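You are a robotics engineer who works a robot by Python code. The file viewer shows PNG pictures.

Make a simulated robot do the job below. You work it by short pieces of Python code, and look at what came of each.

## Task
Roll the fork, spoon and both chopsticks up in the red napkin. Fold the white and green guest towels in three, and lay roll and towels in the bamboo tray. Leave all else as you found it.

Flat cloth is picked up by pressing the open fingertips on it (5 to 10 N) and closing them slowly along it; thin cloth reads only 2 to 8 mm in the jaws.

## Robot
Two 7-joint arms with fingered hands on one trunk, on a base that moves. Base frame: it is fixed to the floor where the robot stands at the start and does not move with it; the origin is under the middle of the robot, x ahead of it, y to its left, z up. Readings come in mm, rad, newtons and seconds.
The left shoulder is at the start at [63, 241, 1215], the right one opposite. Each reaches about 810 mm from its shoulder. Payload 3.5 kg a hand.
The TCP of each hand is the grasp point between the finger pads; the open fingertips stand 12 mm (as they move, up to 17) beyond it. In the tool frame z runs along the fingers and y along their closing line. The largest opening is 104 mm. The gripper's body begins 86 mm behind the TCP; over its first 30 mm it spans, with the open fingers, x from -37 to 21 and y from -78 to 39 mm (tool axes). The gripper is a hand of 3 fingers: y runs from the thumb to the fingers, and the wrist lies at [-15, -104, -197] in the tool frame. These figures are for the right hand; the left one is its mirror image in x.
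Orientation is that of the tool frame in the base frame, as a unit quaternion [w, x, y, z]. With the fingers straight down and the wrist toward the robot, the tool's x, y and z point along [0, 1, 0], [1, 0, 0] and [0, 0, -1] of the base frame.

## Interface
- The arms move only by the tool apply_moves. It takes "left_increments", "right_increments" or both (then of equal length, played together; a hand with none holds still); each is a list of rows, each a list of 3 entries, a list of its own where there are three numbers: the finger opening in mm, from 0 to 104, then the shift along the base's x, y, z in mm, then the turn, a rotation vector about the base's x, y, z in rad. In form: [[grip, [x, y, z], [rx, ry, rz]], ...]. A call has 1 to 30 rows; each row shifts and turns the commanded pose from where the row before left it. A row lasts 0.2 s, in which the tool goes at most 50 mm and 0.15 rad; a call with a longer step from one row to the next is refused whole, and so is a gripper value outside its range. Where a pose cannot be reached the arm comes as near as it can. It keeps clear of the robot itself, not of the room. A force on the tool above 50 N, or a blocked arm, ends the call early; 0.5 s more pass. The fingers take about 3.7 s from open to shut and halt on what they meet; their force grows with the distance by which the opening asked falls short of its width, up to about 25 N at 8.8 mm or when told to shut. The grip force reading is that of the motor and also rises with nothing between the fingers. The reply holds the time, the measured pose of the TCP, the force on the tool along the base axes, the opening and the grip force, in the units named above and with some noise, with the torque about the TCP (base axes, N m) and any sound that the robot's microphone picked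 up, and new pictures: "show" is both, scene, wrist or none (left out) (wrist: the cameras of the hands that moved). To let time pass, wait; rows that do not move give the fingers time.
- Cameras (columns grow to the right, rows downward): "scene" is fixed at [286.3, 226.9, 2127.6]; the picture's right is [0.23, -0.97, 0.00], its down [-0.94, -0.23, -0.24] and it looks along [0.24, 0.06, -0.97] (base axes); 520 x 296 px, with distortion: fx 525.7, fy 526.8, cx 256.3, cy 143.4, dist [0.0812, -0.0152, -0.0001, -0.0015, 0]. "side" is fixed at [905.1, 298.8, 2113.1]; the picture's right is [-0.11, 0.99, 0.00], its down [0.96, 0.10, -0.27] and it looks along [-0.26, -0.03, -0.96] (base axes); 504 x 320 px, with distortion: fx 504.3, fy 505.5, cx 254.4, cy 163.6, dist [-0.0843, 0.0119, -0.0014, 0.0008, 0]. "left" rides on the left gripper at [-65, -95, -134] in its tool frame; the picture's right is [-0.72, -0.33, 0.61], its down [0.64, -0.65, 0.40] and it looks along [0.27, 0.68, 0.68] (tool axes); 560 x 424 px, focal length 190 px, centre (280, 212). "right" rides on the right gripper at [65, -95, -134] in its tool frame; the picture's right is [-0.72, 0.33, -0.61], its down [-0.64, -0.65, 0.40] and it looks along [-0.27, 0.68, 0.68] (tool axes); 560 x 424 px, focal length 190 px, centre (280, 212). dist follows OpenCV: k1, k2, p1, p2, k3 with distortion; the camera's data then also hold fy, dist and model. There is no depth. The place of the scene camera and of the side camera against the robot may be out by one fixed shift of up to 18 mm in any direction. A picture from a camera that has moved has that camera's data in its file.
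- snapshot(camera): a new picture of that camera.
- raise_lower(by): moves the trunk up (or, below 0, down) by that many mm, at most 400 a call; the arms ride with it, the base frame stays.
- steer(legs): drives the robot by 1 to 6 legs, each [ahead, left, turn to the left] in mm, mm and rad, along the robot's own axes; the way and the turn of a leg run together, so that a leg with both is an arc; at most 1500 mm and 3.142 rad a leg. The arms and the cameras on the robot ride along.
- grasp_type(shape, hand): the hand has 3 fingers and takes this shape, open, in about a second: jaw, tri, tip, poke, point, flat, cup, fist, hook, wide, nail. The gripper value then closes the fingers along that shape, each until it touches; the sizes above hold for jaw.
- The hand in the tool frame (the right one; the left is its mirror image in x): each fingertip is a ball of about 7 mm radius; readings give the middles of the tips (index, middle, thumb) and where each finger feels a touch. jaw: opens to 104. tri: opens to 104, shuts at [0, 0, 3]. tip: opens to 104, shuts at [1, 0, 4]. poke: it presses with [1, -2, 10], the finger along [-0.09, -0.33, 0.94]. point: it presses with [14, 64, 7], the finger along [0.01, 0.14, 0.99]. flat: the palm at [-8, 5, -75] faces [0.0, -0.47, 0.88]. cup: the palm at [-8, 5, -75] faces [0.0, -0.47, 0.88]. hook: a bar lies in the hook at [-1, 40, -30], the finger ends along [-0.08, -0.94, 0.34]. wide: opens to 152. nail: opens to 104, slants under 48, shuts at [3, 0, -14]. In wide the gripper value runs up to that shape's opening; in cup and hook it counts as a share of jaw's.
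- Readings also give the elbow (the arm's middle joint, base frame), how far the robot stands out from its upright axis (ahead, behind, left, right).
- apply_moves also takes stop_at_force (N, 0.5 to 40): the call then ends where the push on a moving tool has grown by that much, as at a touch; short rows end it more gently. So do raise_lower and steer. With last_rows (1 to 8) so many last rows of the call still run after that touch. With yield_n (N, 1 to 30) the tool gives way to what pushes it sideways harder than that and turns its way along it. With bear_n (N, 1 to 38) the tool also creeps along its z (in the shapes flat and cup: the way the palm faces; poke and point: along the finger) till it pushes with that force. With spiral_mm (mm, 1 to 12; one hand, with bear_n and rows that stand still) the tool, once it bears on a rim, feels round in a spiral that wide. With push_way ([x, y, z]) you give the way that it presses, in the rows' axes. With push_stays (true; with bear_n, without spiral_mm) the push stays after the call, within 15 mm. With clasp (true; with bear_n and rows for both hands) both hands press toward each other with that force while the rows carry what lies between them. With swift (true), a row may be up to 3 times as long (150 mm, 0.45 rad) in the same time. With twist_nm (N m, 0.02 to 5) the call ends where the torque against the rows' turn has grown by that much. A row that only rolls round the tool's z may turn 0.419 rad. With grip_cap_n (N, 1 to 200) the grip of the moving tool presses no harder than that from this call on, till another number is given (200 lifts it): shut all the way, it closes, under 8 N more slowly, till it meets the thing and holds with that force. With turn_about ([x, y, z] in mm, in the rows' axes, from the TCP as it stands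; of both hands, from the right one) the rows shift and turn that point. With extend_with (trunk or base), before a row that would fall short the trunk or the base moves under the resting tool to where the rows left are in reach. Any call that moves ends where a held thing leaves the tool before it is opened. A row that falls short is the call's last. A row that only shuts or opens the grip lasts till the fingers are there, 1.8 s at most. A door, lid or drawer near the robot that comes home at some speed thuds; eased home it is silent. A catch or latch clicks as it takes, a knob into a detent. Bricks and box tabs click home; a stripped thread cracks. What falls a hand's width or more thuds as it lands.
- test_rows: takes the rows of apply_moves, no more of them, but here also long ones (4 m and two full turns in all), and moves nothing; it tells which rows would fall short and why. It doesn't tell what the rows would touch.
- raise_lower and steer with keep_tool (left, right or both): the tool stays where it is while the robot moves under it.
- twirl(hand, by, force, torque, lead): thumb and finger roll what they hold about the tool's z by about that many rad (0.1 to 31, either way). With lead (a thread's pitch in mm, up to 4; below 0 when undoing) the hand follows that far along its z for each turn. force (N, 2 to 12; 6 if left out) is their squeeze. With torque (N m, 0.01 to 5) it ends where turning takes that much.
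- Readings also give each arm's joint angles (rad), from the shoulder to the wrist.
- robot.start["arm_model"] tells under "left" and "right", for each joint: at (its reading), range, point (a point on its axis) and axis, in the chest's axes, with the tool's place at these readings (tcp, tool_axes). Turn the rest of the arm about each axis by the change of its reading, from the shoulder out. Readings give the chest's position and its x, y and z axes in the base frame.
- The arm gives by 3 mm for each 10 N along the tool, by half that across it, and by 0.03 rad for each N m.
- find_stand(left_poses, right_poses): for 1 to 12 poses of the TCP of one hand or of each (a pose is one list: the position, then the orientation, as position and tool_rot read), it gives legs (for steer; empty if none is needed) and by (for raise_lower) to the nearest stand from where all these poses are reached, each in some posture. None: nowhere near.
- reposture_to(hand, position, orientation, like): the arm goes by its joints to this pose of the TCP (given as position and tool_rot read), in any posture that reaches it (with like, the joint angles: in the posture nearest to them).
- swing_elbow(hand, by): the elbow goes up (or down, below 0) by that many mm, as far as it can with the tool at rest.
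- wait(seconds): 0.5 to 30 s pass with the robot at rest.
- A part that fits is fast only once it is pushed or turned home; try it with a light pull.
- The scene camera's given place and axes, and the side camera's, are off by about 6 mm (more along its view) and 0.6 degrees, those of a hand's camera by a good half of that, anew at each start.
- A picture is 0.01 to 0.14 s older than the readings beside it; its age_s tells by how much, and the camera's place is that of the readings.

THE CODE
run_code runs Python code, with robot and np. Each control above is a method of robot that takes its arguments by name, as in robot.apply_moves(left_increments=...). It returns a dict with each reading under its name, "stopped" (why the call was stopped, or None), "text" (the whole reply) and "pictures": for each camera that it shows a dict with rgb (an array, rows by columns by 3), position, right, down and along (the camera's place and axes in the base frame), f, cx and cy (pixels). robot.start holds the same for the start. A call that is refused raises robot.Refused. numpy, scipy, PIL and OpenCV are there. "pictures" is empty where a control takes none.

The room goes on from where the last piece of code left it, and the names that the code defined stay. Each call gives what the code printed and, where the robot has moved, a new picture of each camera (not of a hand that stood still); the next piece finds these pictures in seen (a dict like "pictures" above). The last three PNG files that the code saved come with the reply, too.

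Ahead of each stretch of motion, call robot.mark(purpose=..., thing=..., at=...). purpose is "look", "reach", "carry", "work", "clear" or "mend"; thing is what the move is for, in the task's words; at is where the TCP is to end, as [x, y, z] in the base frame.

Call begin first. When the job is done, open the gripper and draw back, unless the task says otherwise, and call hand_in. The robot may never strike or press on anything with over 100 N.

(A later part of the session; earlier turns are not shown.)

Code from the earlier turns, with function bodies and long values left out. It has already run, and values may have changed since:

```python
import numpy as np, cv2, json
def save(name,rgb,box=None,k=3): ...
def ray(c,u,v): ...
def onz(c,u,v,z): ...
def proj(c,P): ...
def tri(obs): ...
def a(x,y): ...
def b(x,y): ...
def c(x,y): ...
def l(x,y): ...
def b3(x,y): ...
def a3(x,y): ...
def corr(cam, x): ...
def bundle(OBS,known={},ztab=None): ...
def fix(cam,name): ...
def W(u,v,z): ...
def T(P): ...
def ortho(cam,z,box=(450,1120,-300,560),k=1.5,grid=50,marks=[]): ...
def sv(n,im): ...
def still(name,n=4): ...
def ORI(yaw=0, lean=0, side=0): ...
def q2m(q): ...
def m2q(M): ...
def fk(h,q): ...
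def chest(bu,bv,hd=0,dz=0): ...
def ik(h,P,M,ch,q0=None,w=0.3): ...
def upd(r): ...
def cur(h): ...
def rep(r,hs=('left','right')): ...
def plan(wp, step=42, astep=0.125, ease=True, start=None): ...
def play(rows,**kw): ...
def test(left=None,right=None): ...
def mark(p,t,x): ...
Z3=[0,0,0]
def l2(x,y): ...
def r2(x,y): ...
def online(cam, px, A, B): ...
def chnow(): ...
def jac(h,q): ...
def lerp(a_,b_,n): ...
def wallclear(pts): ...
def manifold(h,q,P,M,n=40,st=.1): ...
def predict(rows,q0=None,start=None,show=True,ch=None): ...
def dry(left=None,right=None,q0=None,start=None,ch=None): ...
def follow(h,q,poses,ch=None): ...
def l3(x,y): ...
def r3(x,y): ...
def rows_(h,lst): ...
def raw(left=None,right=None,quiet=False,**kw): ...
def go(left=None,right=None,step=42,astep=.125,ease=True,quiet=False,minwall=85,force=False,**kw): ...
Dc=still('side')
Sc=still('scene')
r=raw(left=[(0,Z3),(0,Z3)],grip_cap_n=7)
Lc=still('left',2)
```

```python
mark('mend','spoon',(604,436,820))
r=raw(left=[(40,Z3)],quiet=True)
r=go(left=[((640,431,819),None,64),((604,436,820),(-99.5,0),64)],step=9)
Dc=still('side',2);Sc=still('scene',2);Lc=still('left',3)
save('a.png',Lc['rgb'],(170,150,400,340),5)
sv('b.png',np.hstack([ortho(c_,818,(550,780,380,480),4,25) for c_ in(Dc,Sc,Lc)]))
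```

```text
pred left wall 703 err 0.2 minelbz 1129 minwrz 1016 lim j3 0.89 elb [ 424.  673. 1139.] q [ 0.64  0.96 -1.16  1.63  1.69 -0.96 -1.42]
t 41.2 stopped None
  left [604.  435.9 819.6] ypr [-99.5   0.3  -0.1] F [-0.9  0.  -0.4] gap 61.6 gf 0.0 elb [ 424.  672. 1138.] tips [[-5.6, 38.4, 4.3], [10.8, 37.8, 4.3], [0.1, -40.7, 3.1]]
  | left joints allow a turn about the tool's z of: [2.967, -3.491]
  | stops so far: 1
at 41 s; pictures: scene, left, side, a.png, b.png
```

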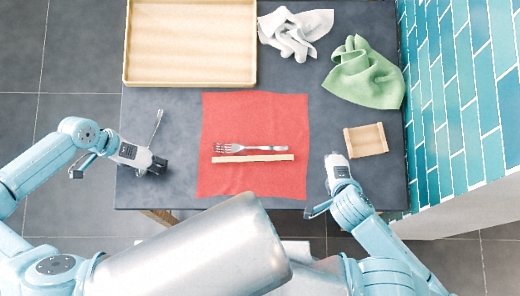

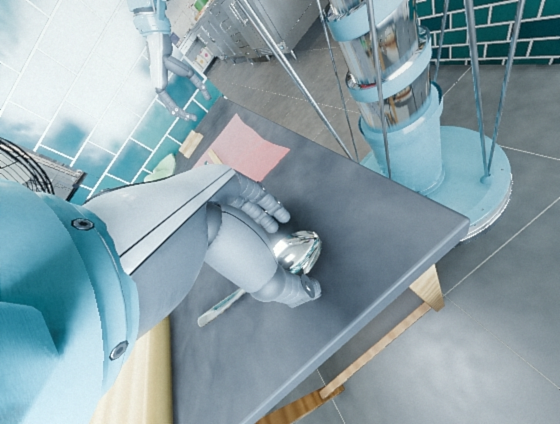

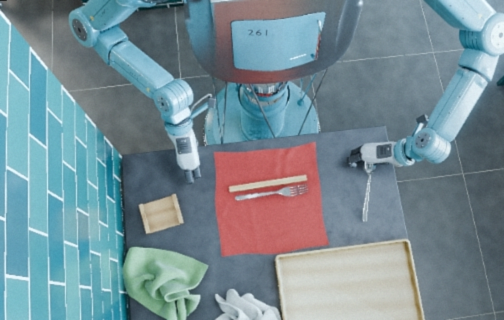

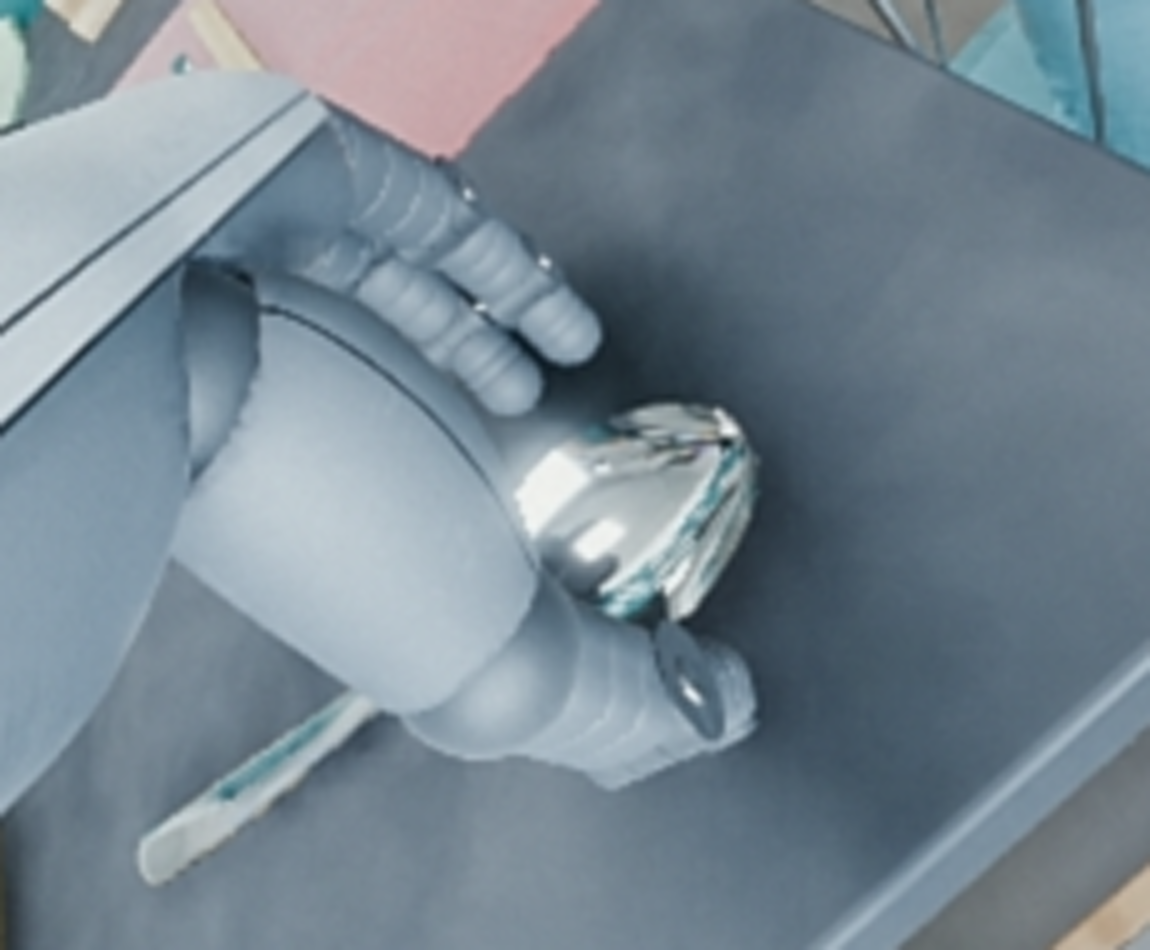

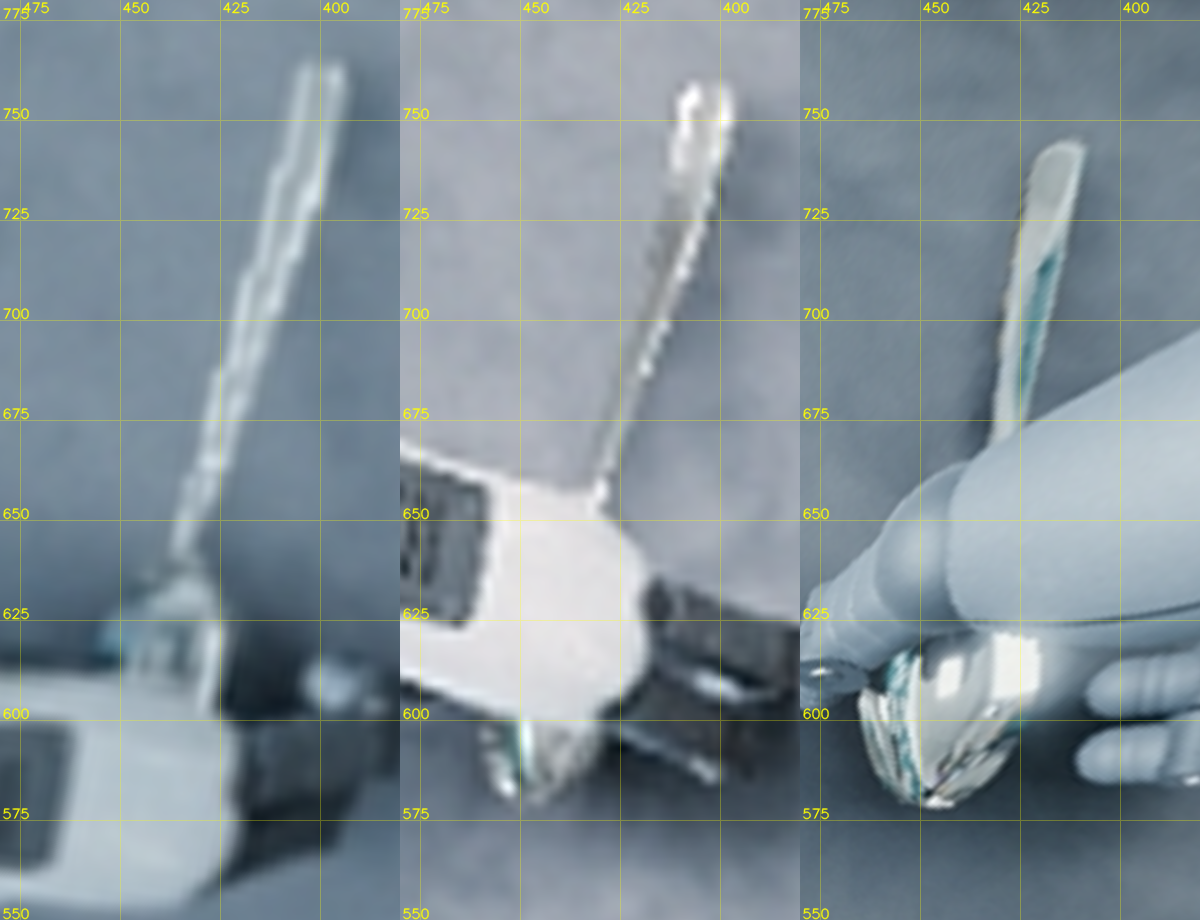

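```python
mark('reach','spoon',(607,440.5,820))
r=go(left=[((607,440.5,819.7),(-104,0),52)],astep=.05,quiet=True)
r=raw(left=[(20,Z3),(20,Z3)],grip_cap_n=10)
Lc=still('left',2);save('a.png',Lc['rgb'],(170,150,400,340),5)
```

```text
t 43.9 stopped None
  left [607.1 441.1 820. ] ypr [-103.8   -0.    -0.1] F [-0.1  0.3 -0.2] gap 20.5 gf 0.0 elb [ 429.  669. 1137.] tips [[-6.7, 17.4, 3.3], [11.1, 17.2, 4.4], [0.0, -17.3, 3.6]]
  | left_mean force: [-0.22, 0.37, -0.23]
  | right_mean force: [-0.25, 0.36, 0.37]
  | left joints allow a turn about the tool's z of: [2.967, -3.491]
  | stops so far: 1
at 44 s; pictures: scene, left, side, a.png
```

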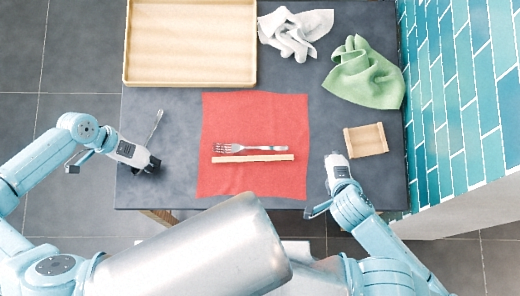

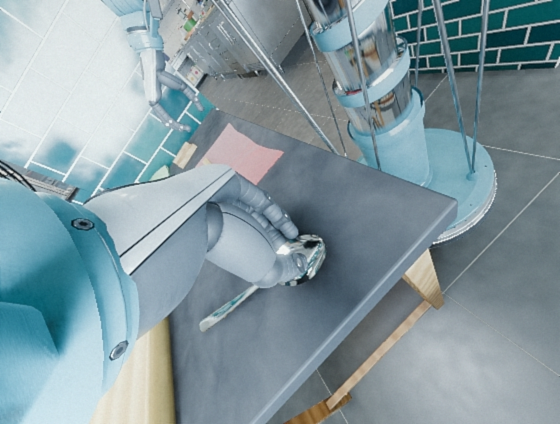

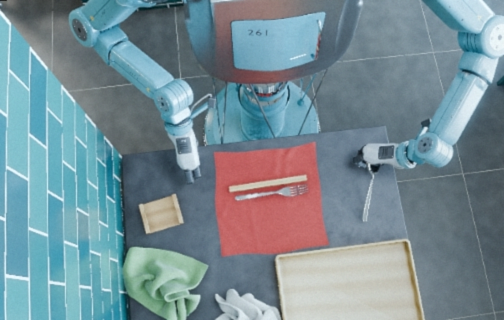

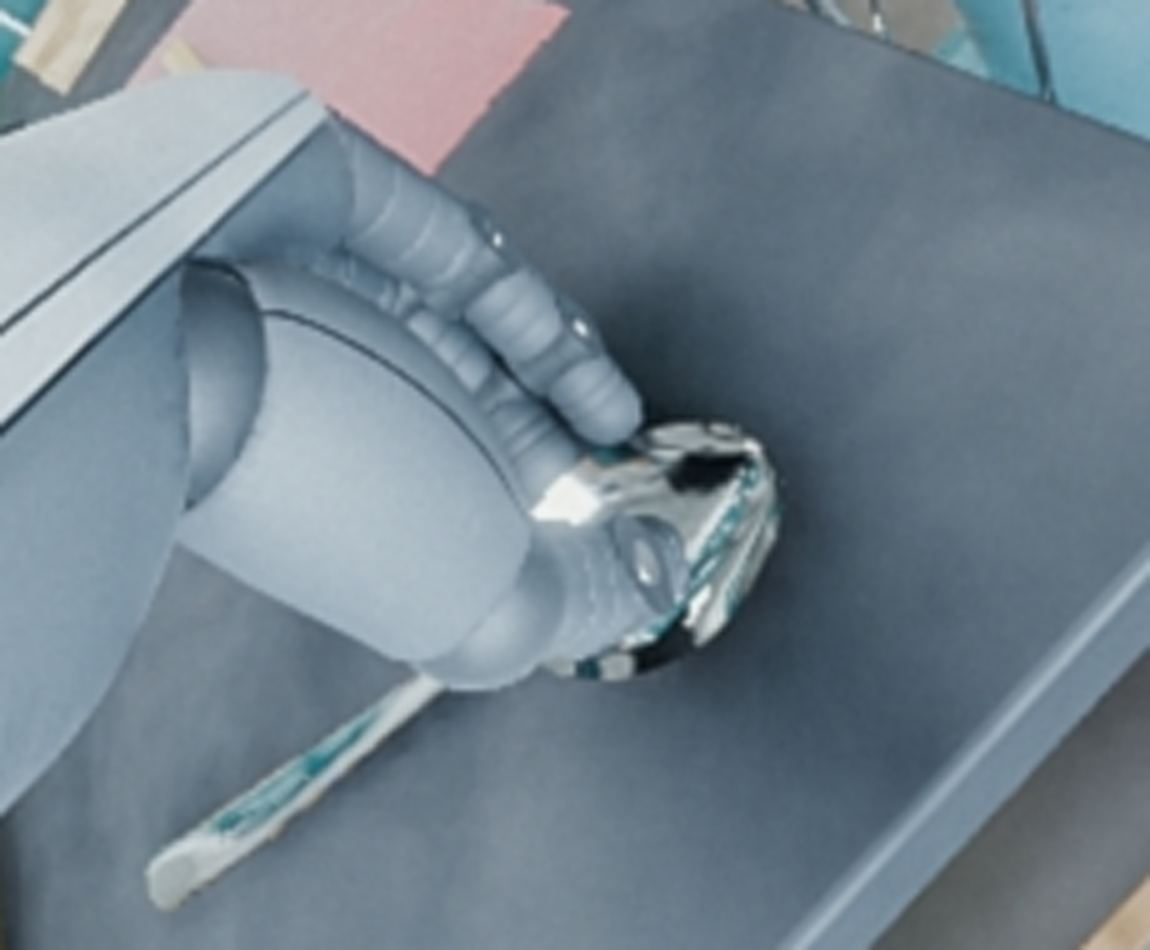

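```python
r=raw(left=[(14,(0,0,-2.5)),(0,Z3),(0,Z3)],grip_cap_n=12)
Dc=still('side',2);Sc=still('scene',2);Lc=still('left',2);save('a.png',Lc['rgb'],(170,150,400,340),5)
sv('b.png',np.hstack([ortho(c_,812,(550,780,360,480),4,25) for c_ in(Dc,Sc,Lc)]))
```

```text
t 46.2 stopped None
  left [607.5 441.5 819.1] ypr [-103.8    0.2   -0.1] F [-0.8  1.   4.2] gap 0.2 gf 11.5 elb [ 430.  668. 1136.] tips [[-7.1, 4.9, 4.1], [11.4, 7.0, 3.0], [0.0, -6.2, 2.5]]
  | left_mean force: [-0.84, 0.75, 4.27]
  | left_touch: [[-6.2, 1.2, 3.5], [10.3, 1.9, 1.0], [-1.8, -5.8, 8.5]]
  | right_mean force: [-0.25, 0.31, 0.35]
  | left joints allow a turn about the tool's z of: [2.967, -0.698]
  | stops so far: 1
at 46 s; pictures: scene, left, side, a.png, b.png
```

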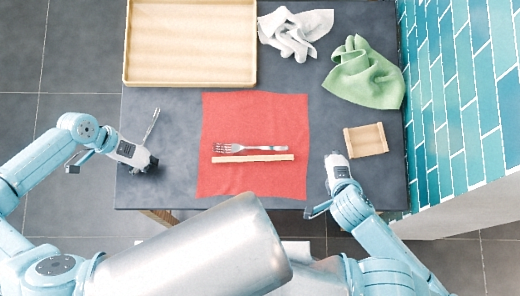

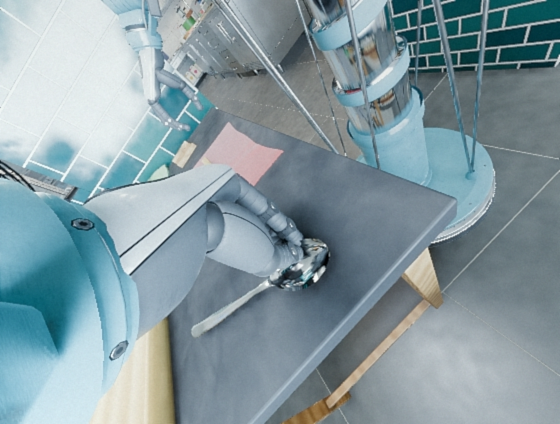

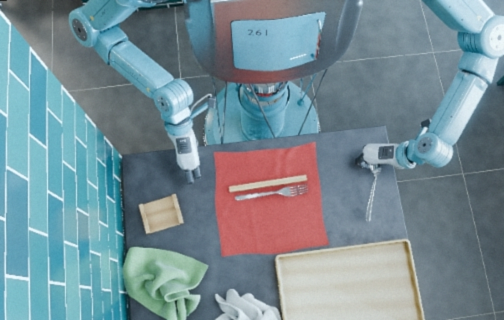

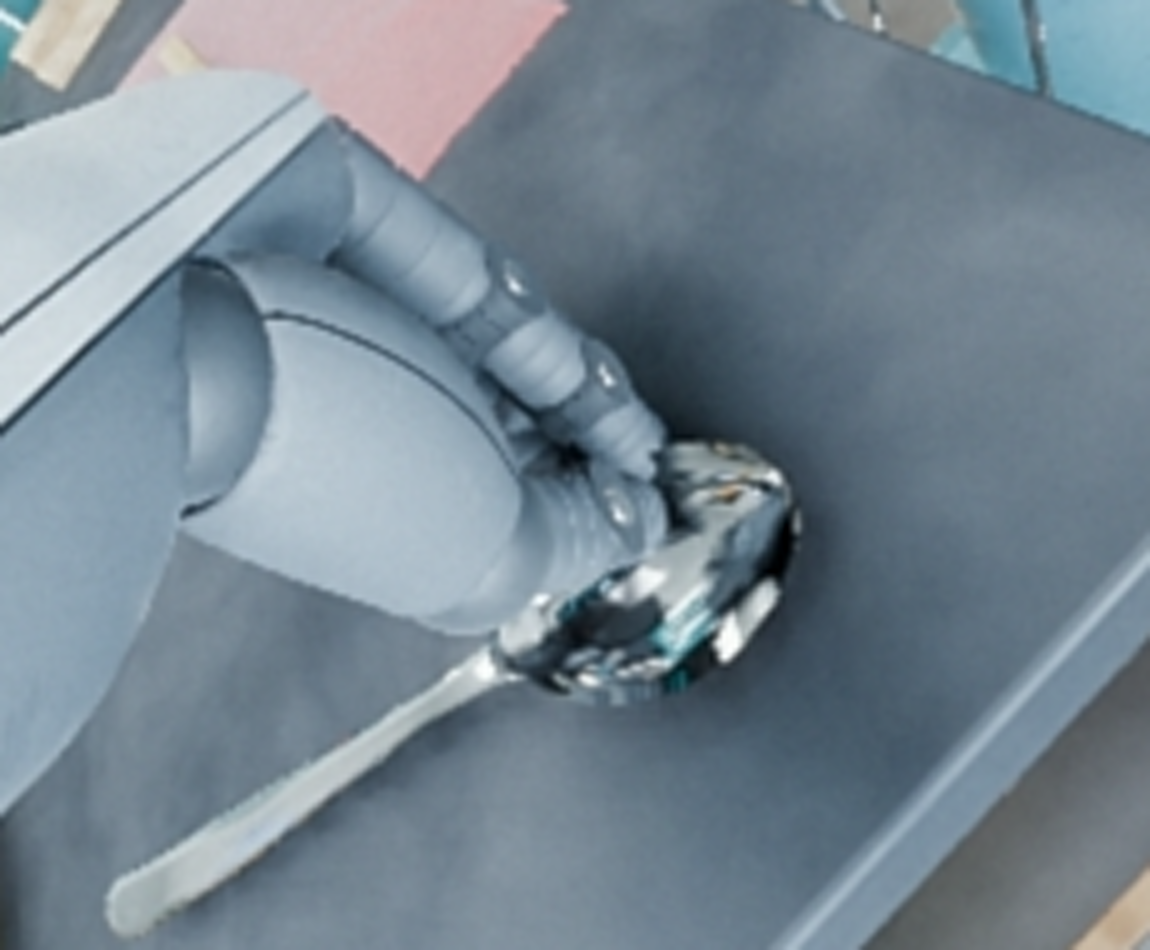

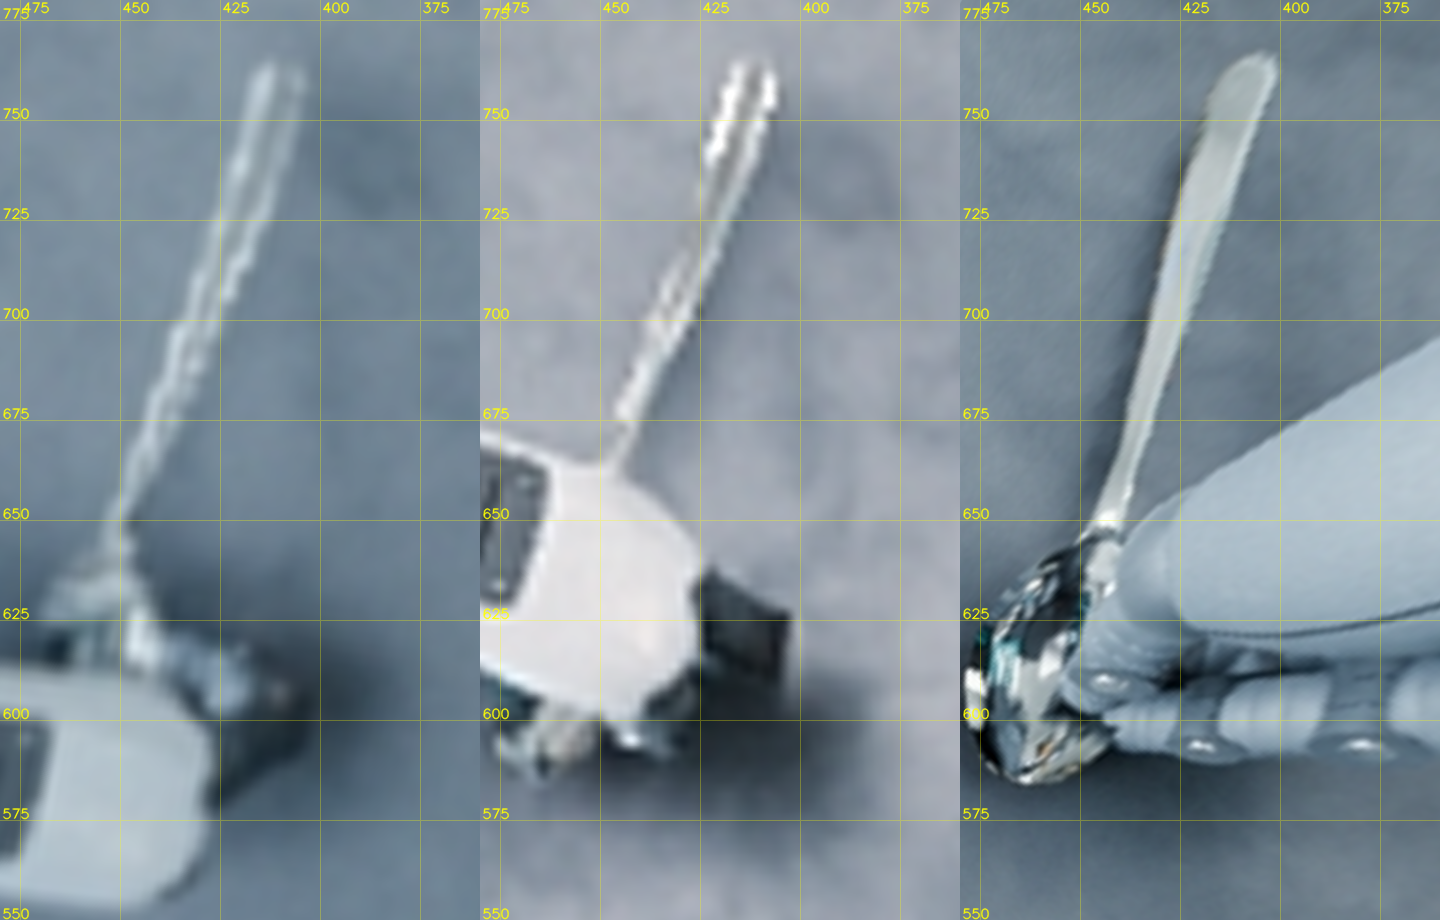

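```python
mark('carry','spoon',(612,425,850))
r=go(left=[((607.5,441.5,832),None,0),((612,425,850),(-92,0),0)],step=12,astep=.06)
Dc=still('side',2);Sc=still('scene',2);Lc=still('left',2);save('a.png',Lc['rgb'],(170,150,400,380),5)
sv('b.png',np.hstack([ortho(c_,843,(550,800,360,500),4,25) for c_ in(Dc,Sc)]))
```

```text
pred left wall 703 err 0.2 minelbz 1140 minwrz 1024 lim j3 0.77 elb [ 420.  682. 1150.] q [ 0.65  1.   -1.13  1.75  1.63 -0.91 -1.2 ]
t 47.7 stopped None
  left [611.5 424.6 848.4] ypr [-92.   -0.3  -0.1] F [-0.8  0.6 -0.1] gap 0.2 gf 11.9 elb [ 420.  682. 1148.] tips [[-8.2, 3.4, 3.9], [10.8, 7.5, 3.3], [-0.4, -7.3, 2.4]]
  | left_touch: [[-5.1, -0.9, 2.4], [11.1, 1.7, 2.1], [-0.4, -2.2, 2.8]]
  | left joints allow a turn about the tool's z of: [3.142, -3.142]
  | stops so far: 1
at 48 s; pictures: scene, left, side, a.png, b.png
```

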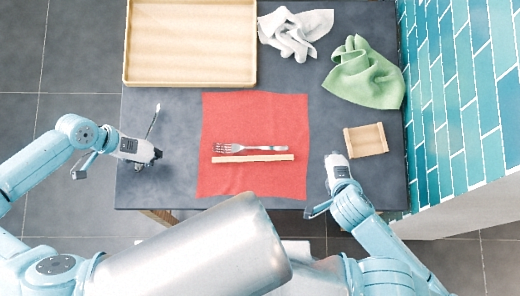

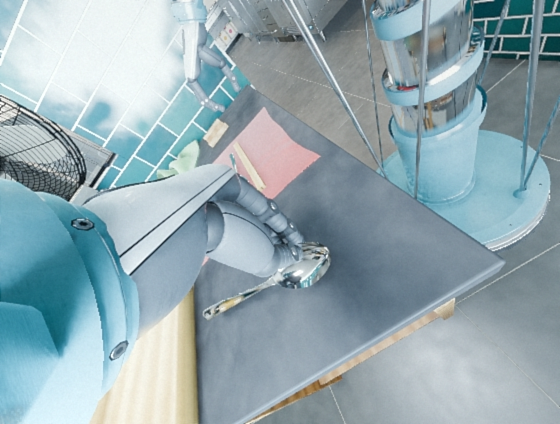

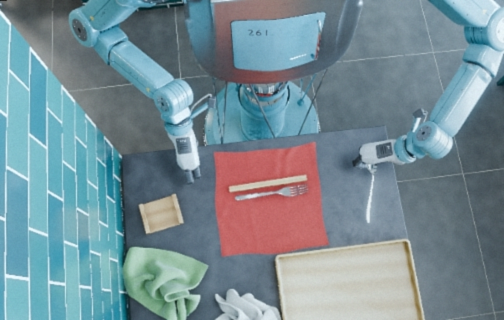

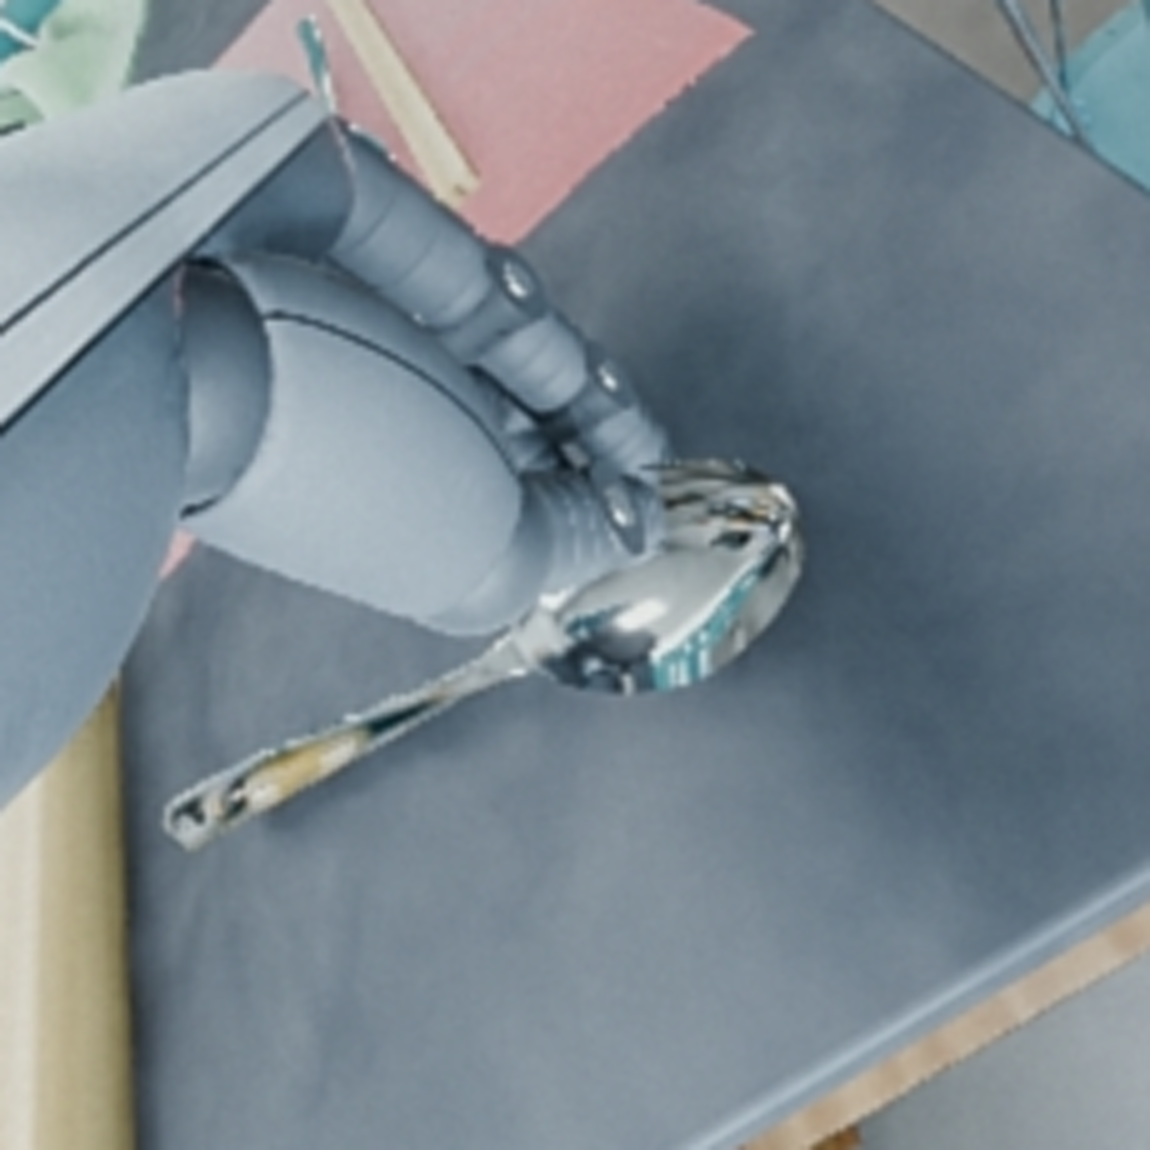

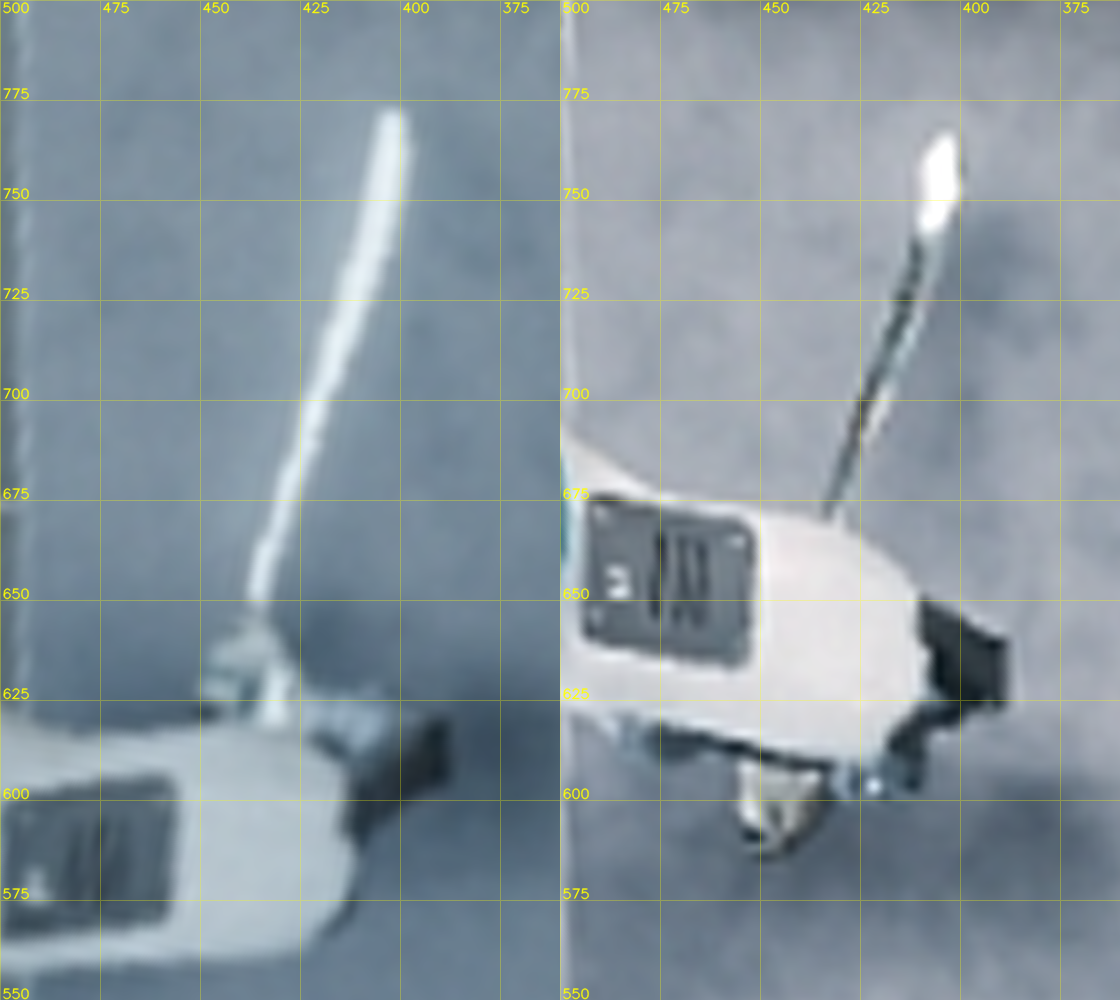

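```python
def lp(x,y): return (Lc,170+(x+.5)/5-.5,150+(y+.5)/5-.5)
def op(cam,u,v,z): return (cam,*proj(cam,W(u,v,z)))
e1,a1=tri([lp(178,828),op(Dc,772,402,843),op(Sc,766,404,843)])
e2,a2=tri([lp(790,500),op(Sc,585,447,843)])
e3,a3_=tri([lp(505,655),op(Dc,650,435.5,843)])
P,M=cur('left')
for e,a_ in((e1,a1),(e2,a2),(e3,a3_)): print(T(e),a_,M.T@(e-P))
for yaw in(8,10,12):
    M2=ORI(yaw);print(yaw,[T(M2@(M.T@(e-P))) for e in(e1,e2,e3)])
```

```text
[769.81 405.77 826.33] [2.5, 0.4, 2.3] [158.96  13.05  21.74]
[585.2  447.2  841.98] [0.0, 0.0] [-27.06 -21.66   6.37]
[648.86 435.51 840.66] [0.9, 0.9] [ 36.98 -12.26   7.58]
8 [array([ -9.2 , 159.22, -21.74]), array([-17.69, -29.81,  -6.37]), array([-17.29,  34.92,  -7.58])]
10 [array([-14.76, 158.81, -21.74]), array([-16.63, -30.41,  -6.37]), array([-18.5 ,  34.29,  -7.58])]
12 [array([-20.29, 158.19, -21.74]), array([-15.56, -30.97,  -6.37]), array([-19.69,  33.63,  -7.58])]
at 48 s; pictures: none, as the robot has not moved
```

```python
mark('carry','spoon',(663.5,99,832))
r=go(left=[((630,350,866),(-55,0),0),((660,150,866),(8,0),0),((663.5,100,850),(13.5,0),0),((663.5,99,832),(13.5,0),0)],
     right=[((568,-45,862),None,45),((562,-80,858),None,45),((562,-82,858),None,45),((562,-82,858),None,45)],step=30,astep=.09)
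Dc=still('side',2);Sc=still('scene',2);Rc=still('right',2);Lc=still('left',2)
sv('a.png',np.vstack([ortho(c_,815,(590,700,20,320),4,25) for c_ in(Dc,Rc)]))
```

```text
pred left wall 328 err 0.3 minelbz 1003 minwrz 1029 lim j1 0.06 elb [ 399.  320. 1034.] q [ 0.34 -0.34 -0.92  1.23 -0.58 -1.42  1.22]
  pred right wall 133 err 0.2 minelbz 1062 minwrz 1055 lim j3 0.19 elb [ 235. -260. 1102.] q [-0.43  0.84 -0.27  2.3   0.08 -1.01  0.83]
t 53.6 stopped None
  left [663.8  98.5 832.2] ypr [13.4 -0.3  0.4] F [-0.3  0.1  0.3] gap 0.0 gf 13.1 elb [ 500.  358. 1075.] tips [[-6.8, 4.1, 4.1], [9.8, 7.2, 2.2], [-0.5, -7.0, 3.3]]
  right [561.7 -81.7 857.6] ypr [-0.1  0.1  0.1] F [0.1 0.3 0.2] gap 43.3 gf 0.1 elb [ 234. -259. 1100.] tips [[5.6, 29.4, 4.0], [-11.0, 30.2, 4.1], [0.3, -29.8, 3.6]]
  | left_touch: [[-6.3, -0.6, 3.2], [10.1, 0.9, 2.2], [-2.5, -2.4, 4.1]]
  | left joints allow a turn about the tool's z of: [1.571, -0.175]
  | right joints allow a turn about the tool's z of: [0.873, -0.873]
  | stops so far: 1
at 54 s; pictures: scene, right, left, side, a.png
```

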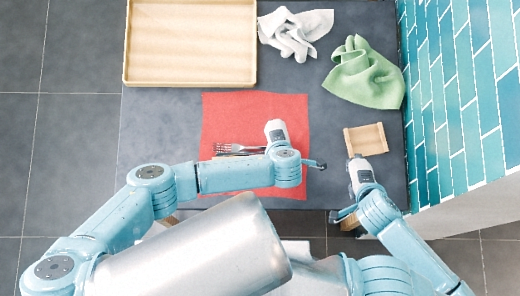

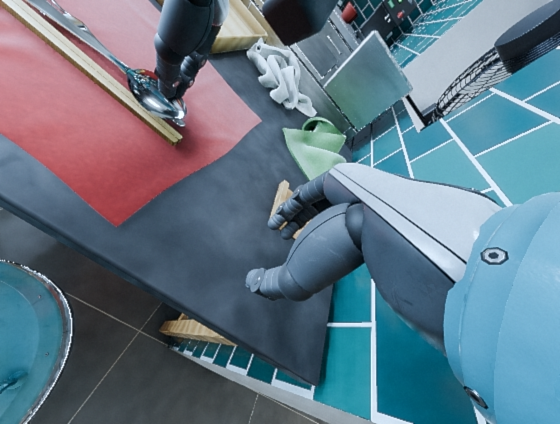

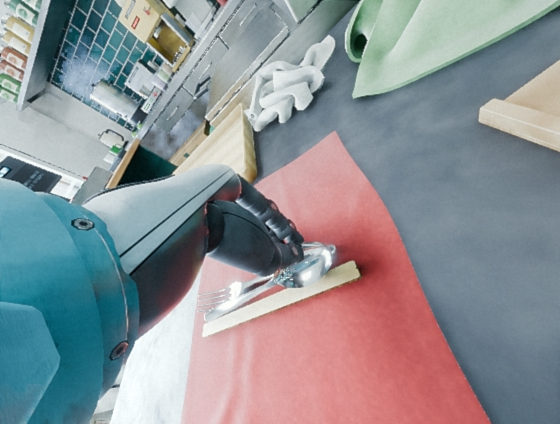

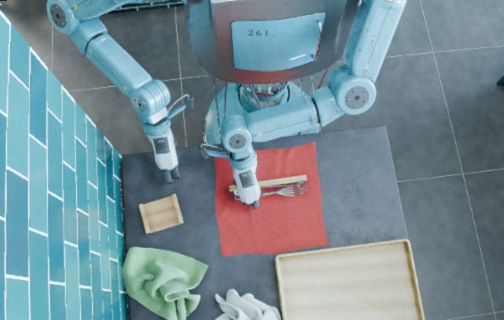

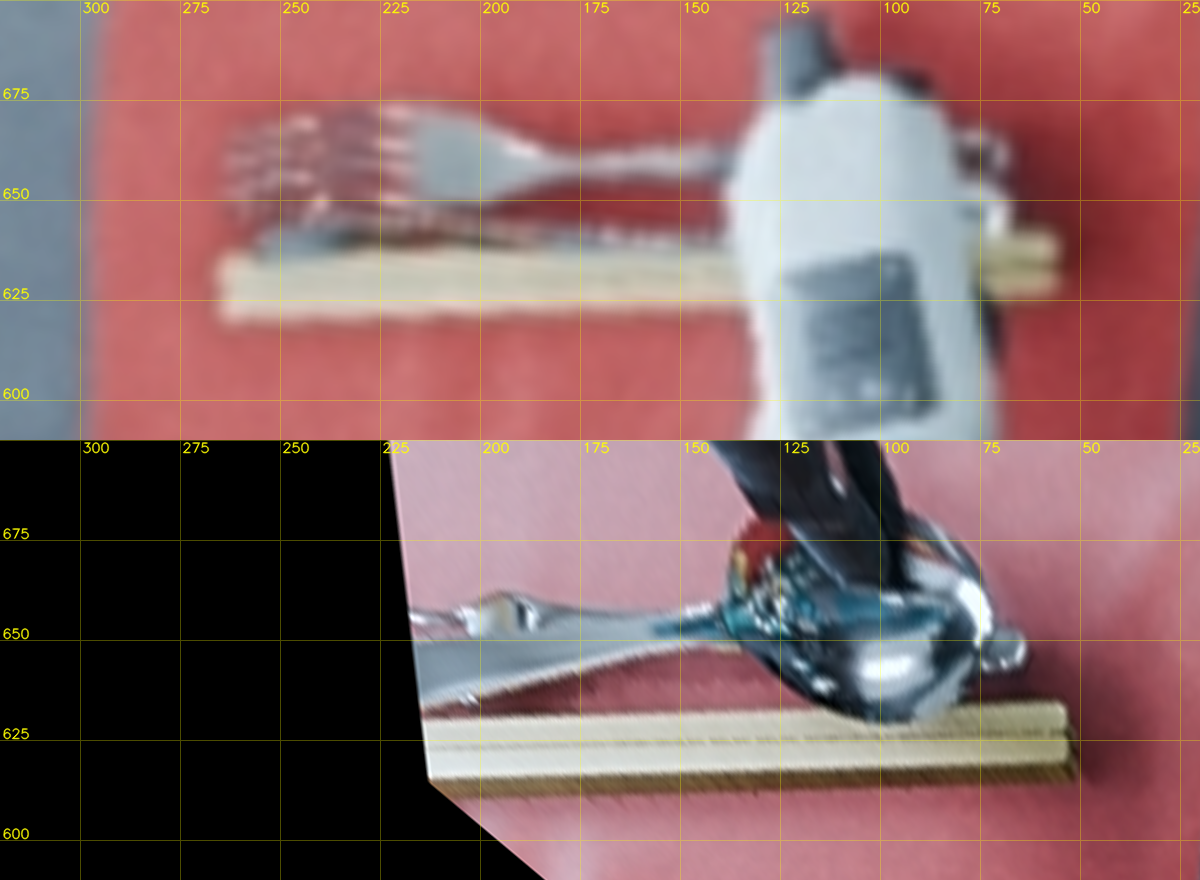

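```python
mark('clear','spoon',(664,100,858))
r=raw(left=[(4,(0,0,-2.5)),(15,Z3),(15,Z3)],quiet=True)
mark('reach','red napkin',(559,256,828))
r=go(left=[((664,102,856),None,15),((620,200,862),(5,0),30),((562,255,845),(0,0),30),((559,256,826),(0,0),30)],
     right=[((561,-80,857),None,30),((560,-20,850),None,30),((559,64,838),None,30),((559,68,826),None,30)],step=36)
Dc=still('side',2);Sc=still('scene',2);Rc=still('right',2);Lc=still('left',2)
sv('a.png',np.vstack([ortho(c_,803,(500,700,0,330),3,25) for c_ in(Dc,Rc,Lc)]))
```

```text
pred left wall 328 err 0.2 minelbz 1060 minwrz 1023 lim j1 0.23 elb [ 467.  548. 1060.] q [ 0.67  0.46 -1.69  2.04 -0.09 -1.59  1.67]
  pred right wall 134 err 0.1 minelbz 1014 minwrz 1023 lim j3 0.20 elb [ 247. -135. 1014.] q [-0.23  0.38 -0.65  2.17 -0.34 -1.23  0.79]
t 57.2 stopped None
  left [558.4 256.3 825.6] ypr [ 0.1  0.3 -0.1] F [0.  0.5 0.5] gap 30.0 gf 0.1 elb [ 466.  549. 1060.] tips [[-5.9, 22.4, 3.9], [11.3, 22.5, 3.2], [0.2, -23.0, 2.6]]
  right [559.1  67.7 826.1] ypr [-0.1  0.1  0.1] F [-0.2  0.3  0.5] gap 31.0 gf 0.1 elb [ 246. -133. 1015.] tips [[5.8, 21.9, 3.9], [-9.8, 22.7, 3.4], [-0.1, -23.4, 3.1]]
  | left joints allow a turn about the tool's z of: [1.745, -0.698]
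  | right joints allow a turn about the tool's z of: [0.698, -5.236]
  | stops so far: 1
at 57 s; pictures: scene, right, left, side, a.png
```

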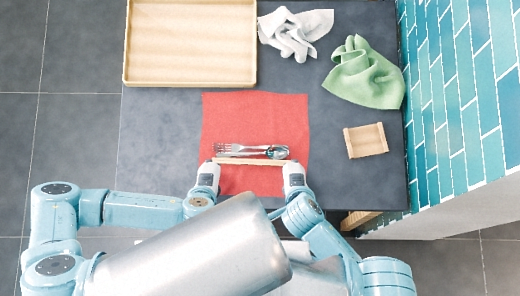

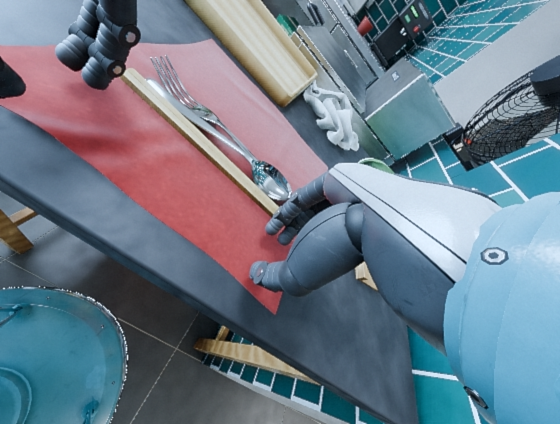

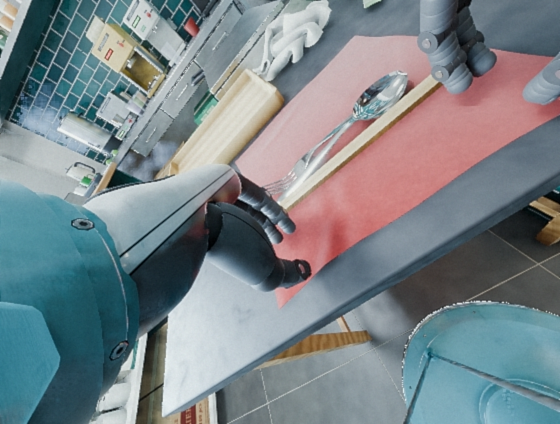

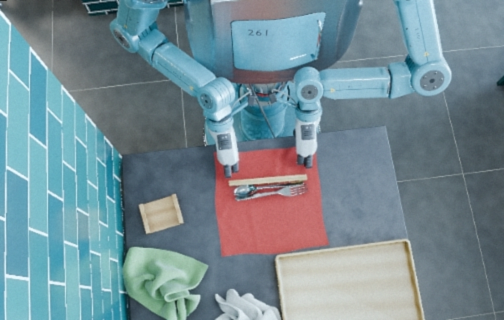

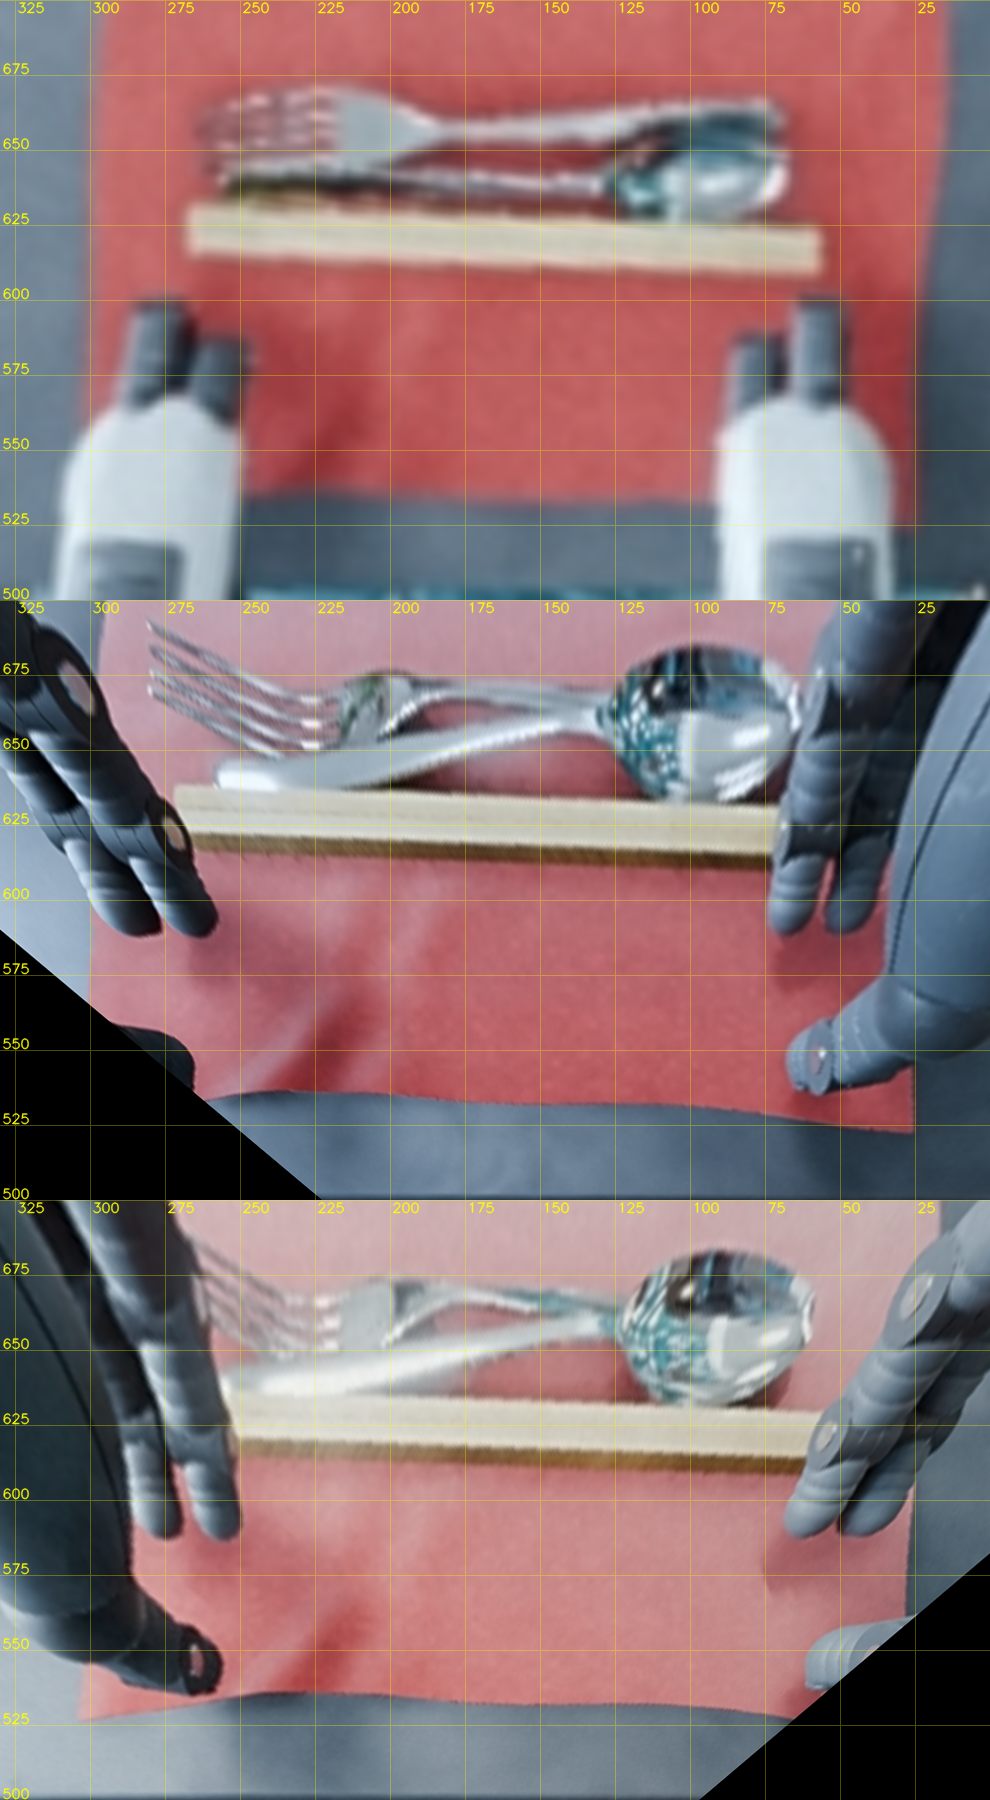

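```python
mark('reach','red napkin',(563,256,813))
r=go(left=[((563,256,816.5),None,30)],right=[((557.5,68,816.5),None,30)],step=6,quiet=True)
r=raw(left=[(30,Z3)]*4,right=[(30,Z3)]*4,bear_n=7,grip_cap_n=200)
```

```text
t 59.7 stopped None
  left [563.8 255.  812.4] ypr [ 0.2  0.  -0.3] F [0.9 0.1 7.4] gap 31.2 gf 0.0 elb [ 463.  546. 1058.] tips [[-5.3, 22.3, 3.6], [11.3, 22.5, 3.2], [0.2, -23.0, 2.6]]
  right [558.5  68.3 812.3] ypr [-0.1 -0.1  0.2] F [ 0.3 -0.5  9.1] gap 30.2 gf 0.0 elb [ 243. -131. 1015.] tips [[5.8, 21.9, 3.9], [-9.8, 22.7, 3.4], [-0.1, -23.4, 3.1]]
  | left_mean force: [-0.05, 0.66, 4.92]
  | right_mean force: [-0.1, -0.37, 4.99]
  | right_touch: [[10.0, 23.3, 10.9], -, [2.7, -25.8, 11.8]]
  | left joints allow a turn about the tool's z of: [1.745, -1.047]
  | right joints allow a turn about the tool's z of: [0.698, -5.236]
  | stops so far: 1
at 60 s; pictures: scene, right, left, side
```

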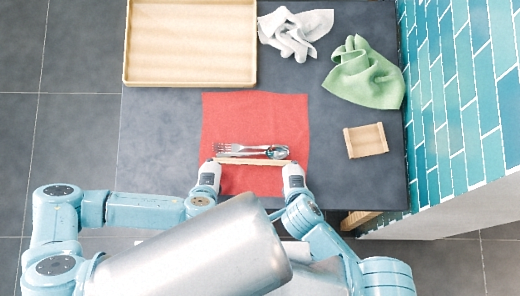

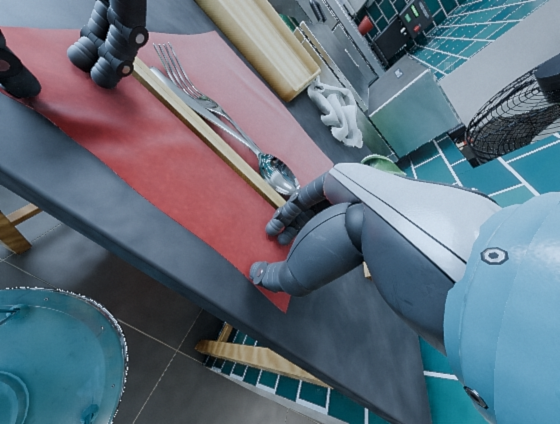

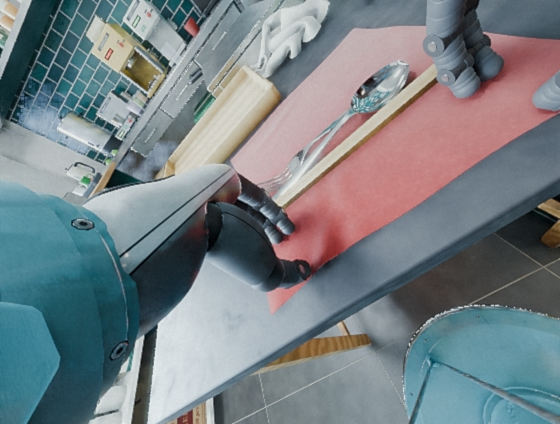

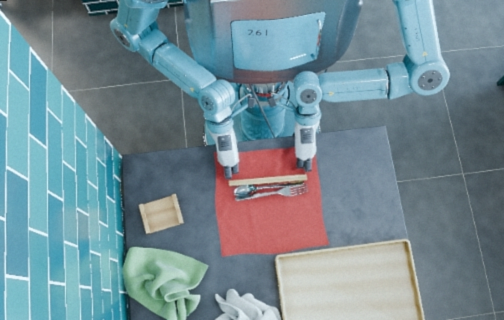

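```python
cl=[(g,(1.8,0,0)) for g in(26,22,18,14,10,6,2)]+[(0,Z3),(0,Z3)]
r=raw(left=cl,right=cl,bear_n=7)
Rc=still('right',2);Lc=still('left',2)
sv('a.png',np.hstack([cv2.resize(c_['rgb'][170:340,190:370],None,fx=4,fy=4,interpolation=cv2.INTER_CUBIC) for c_ in(Lc,Rc)]))
sv('b.png',np.hstack([cv2.resize(x,None,fx=4,fy=4,interpolation=cv2.INTER_CUBIC) for x in(Rc['rgb'][0:170,0:180],Lc['rgb'][0:170,380:560])]))
```

```text
t 62.0 stopped None
  left [577.5 255.3 811.1] ypr [ 0.2  0.  -0.2] F [-0.4  2.2  7.8] gap 4.8 gf 25.0 elb [ 467.  545. 1060.] tips [[-11.0, 8.9, 3.4], [11.0, 2.1, 0.2], [-2.6, -2.5, -0.4]]
  right [571.4  67.4 810.9] ypr [-0.2 -0.2  0.1] F [ 0.6 -1.   7.2] gap 4.9 gf 25.1 elb [ 254. -130. 1012.] tips [[4.9, 6.4, 3.1], [-11.1, 8.2, 1.8], [-2.9, -3.1, 0.5]]
  | left_mean force: [-0.96, 2.35, 7.71]
  | left_touch: [[-7.1, 9.2, 10.8], -, -]
  | right_mean force: [-0.02, -0.82, 7.36]
  | right_touch: [[8.9, 5.0, 10.2], -, -]
  | left joints allow a turn about the tool's z of: [1.745, -0.873]
  | right joints allow a turn about the tool's z of: [0.698, -5.061]
  | stops so far: 1
at 62 s; pictures: scene, right, left, side, a.png, b.png
```

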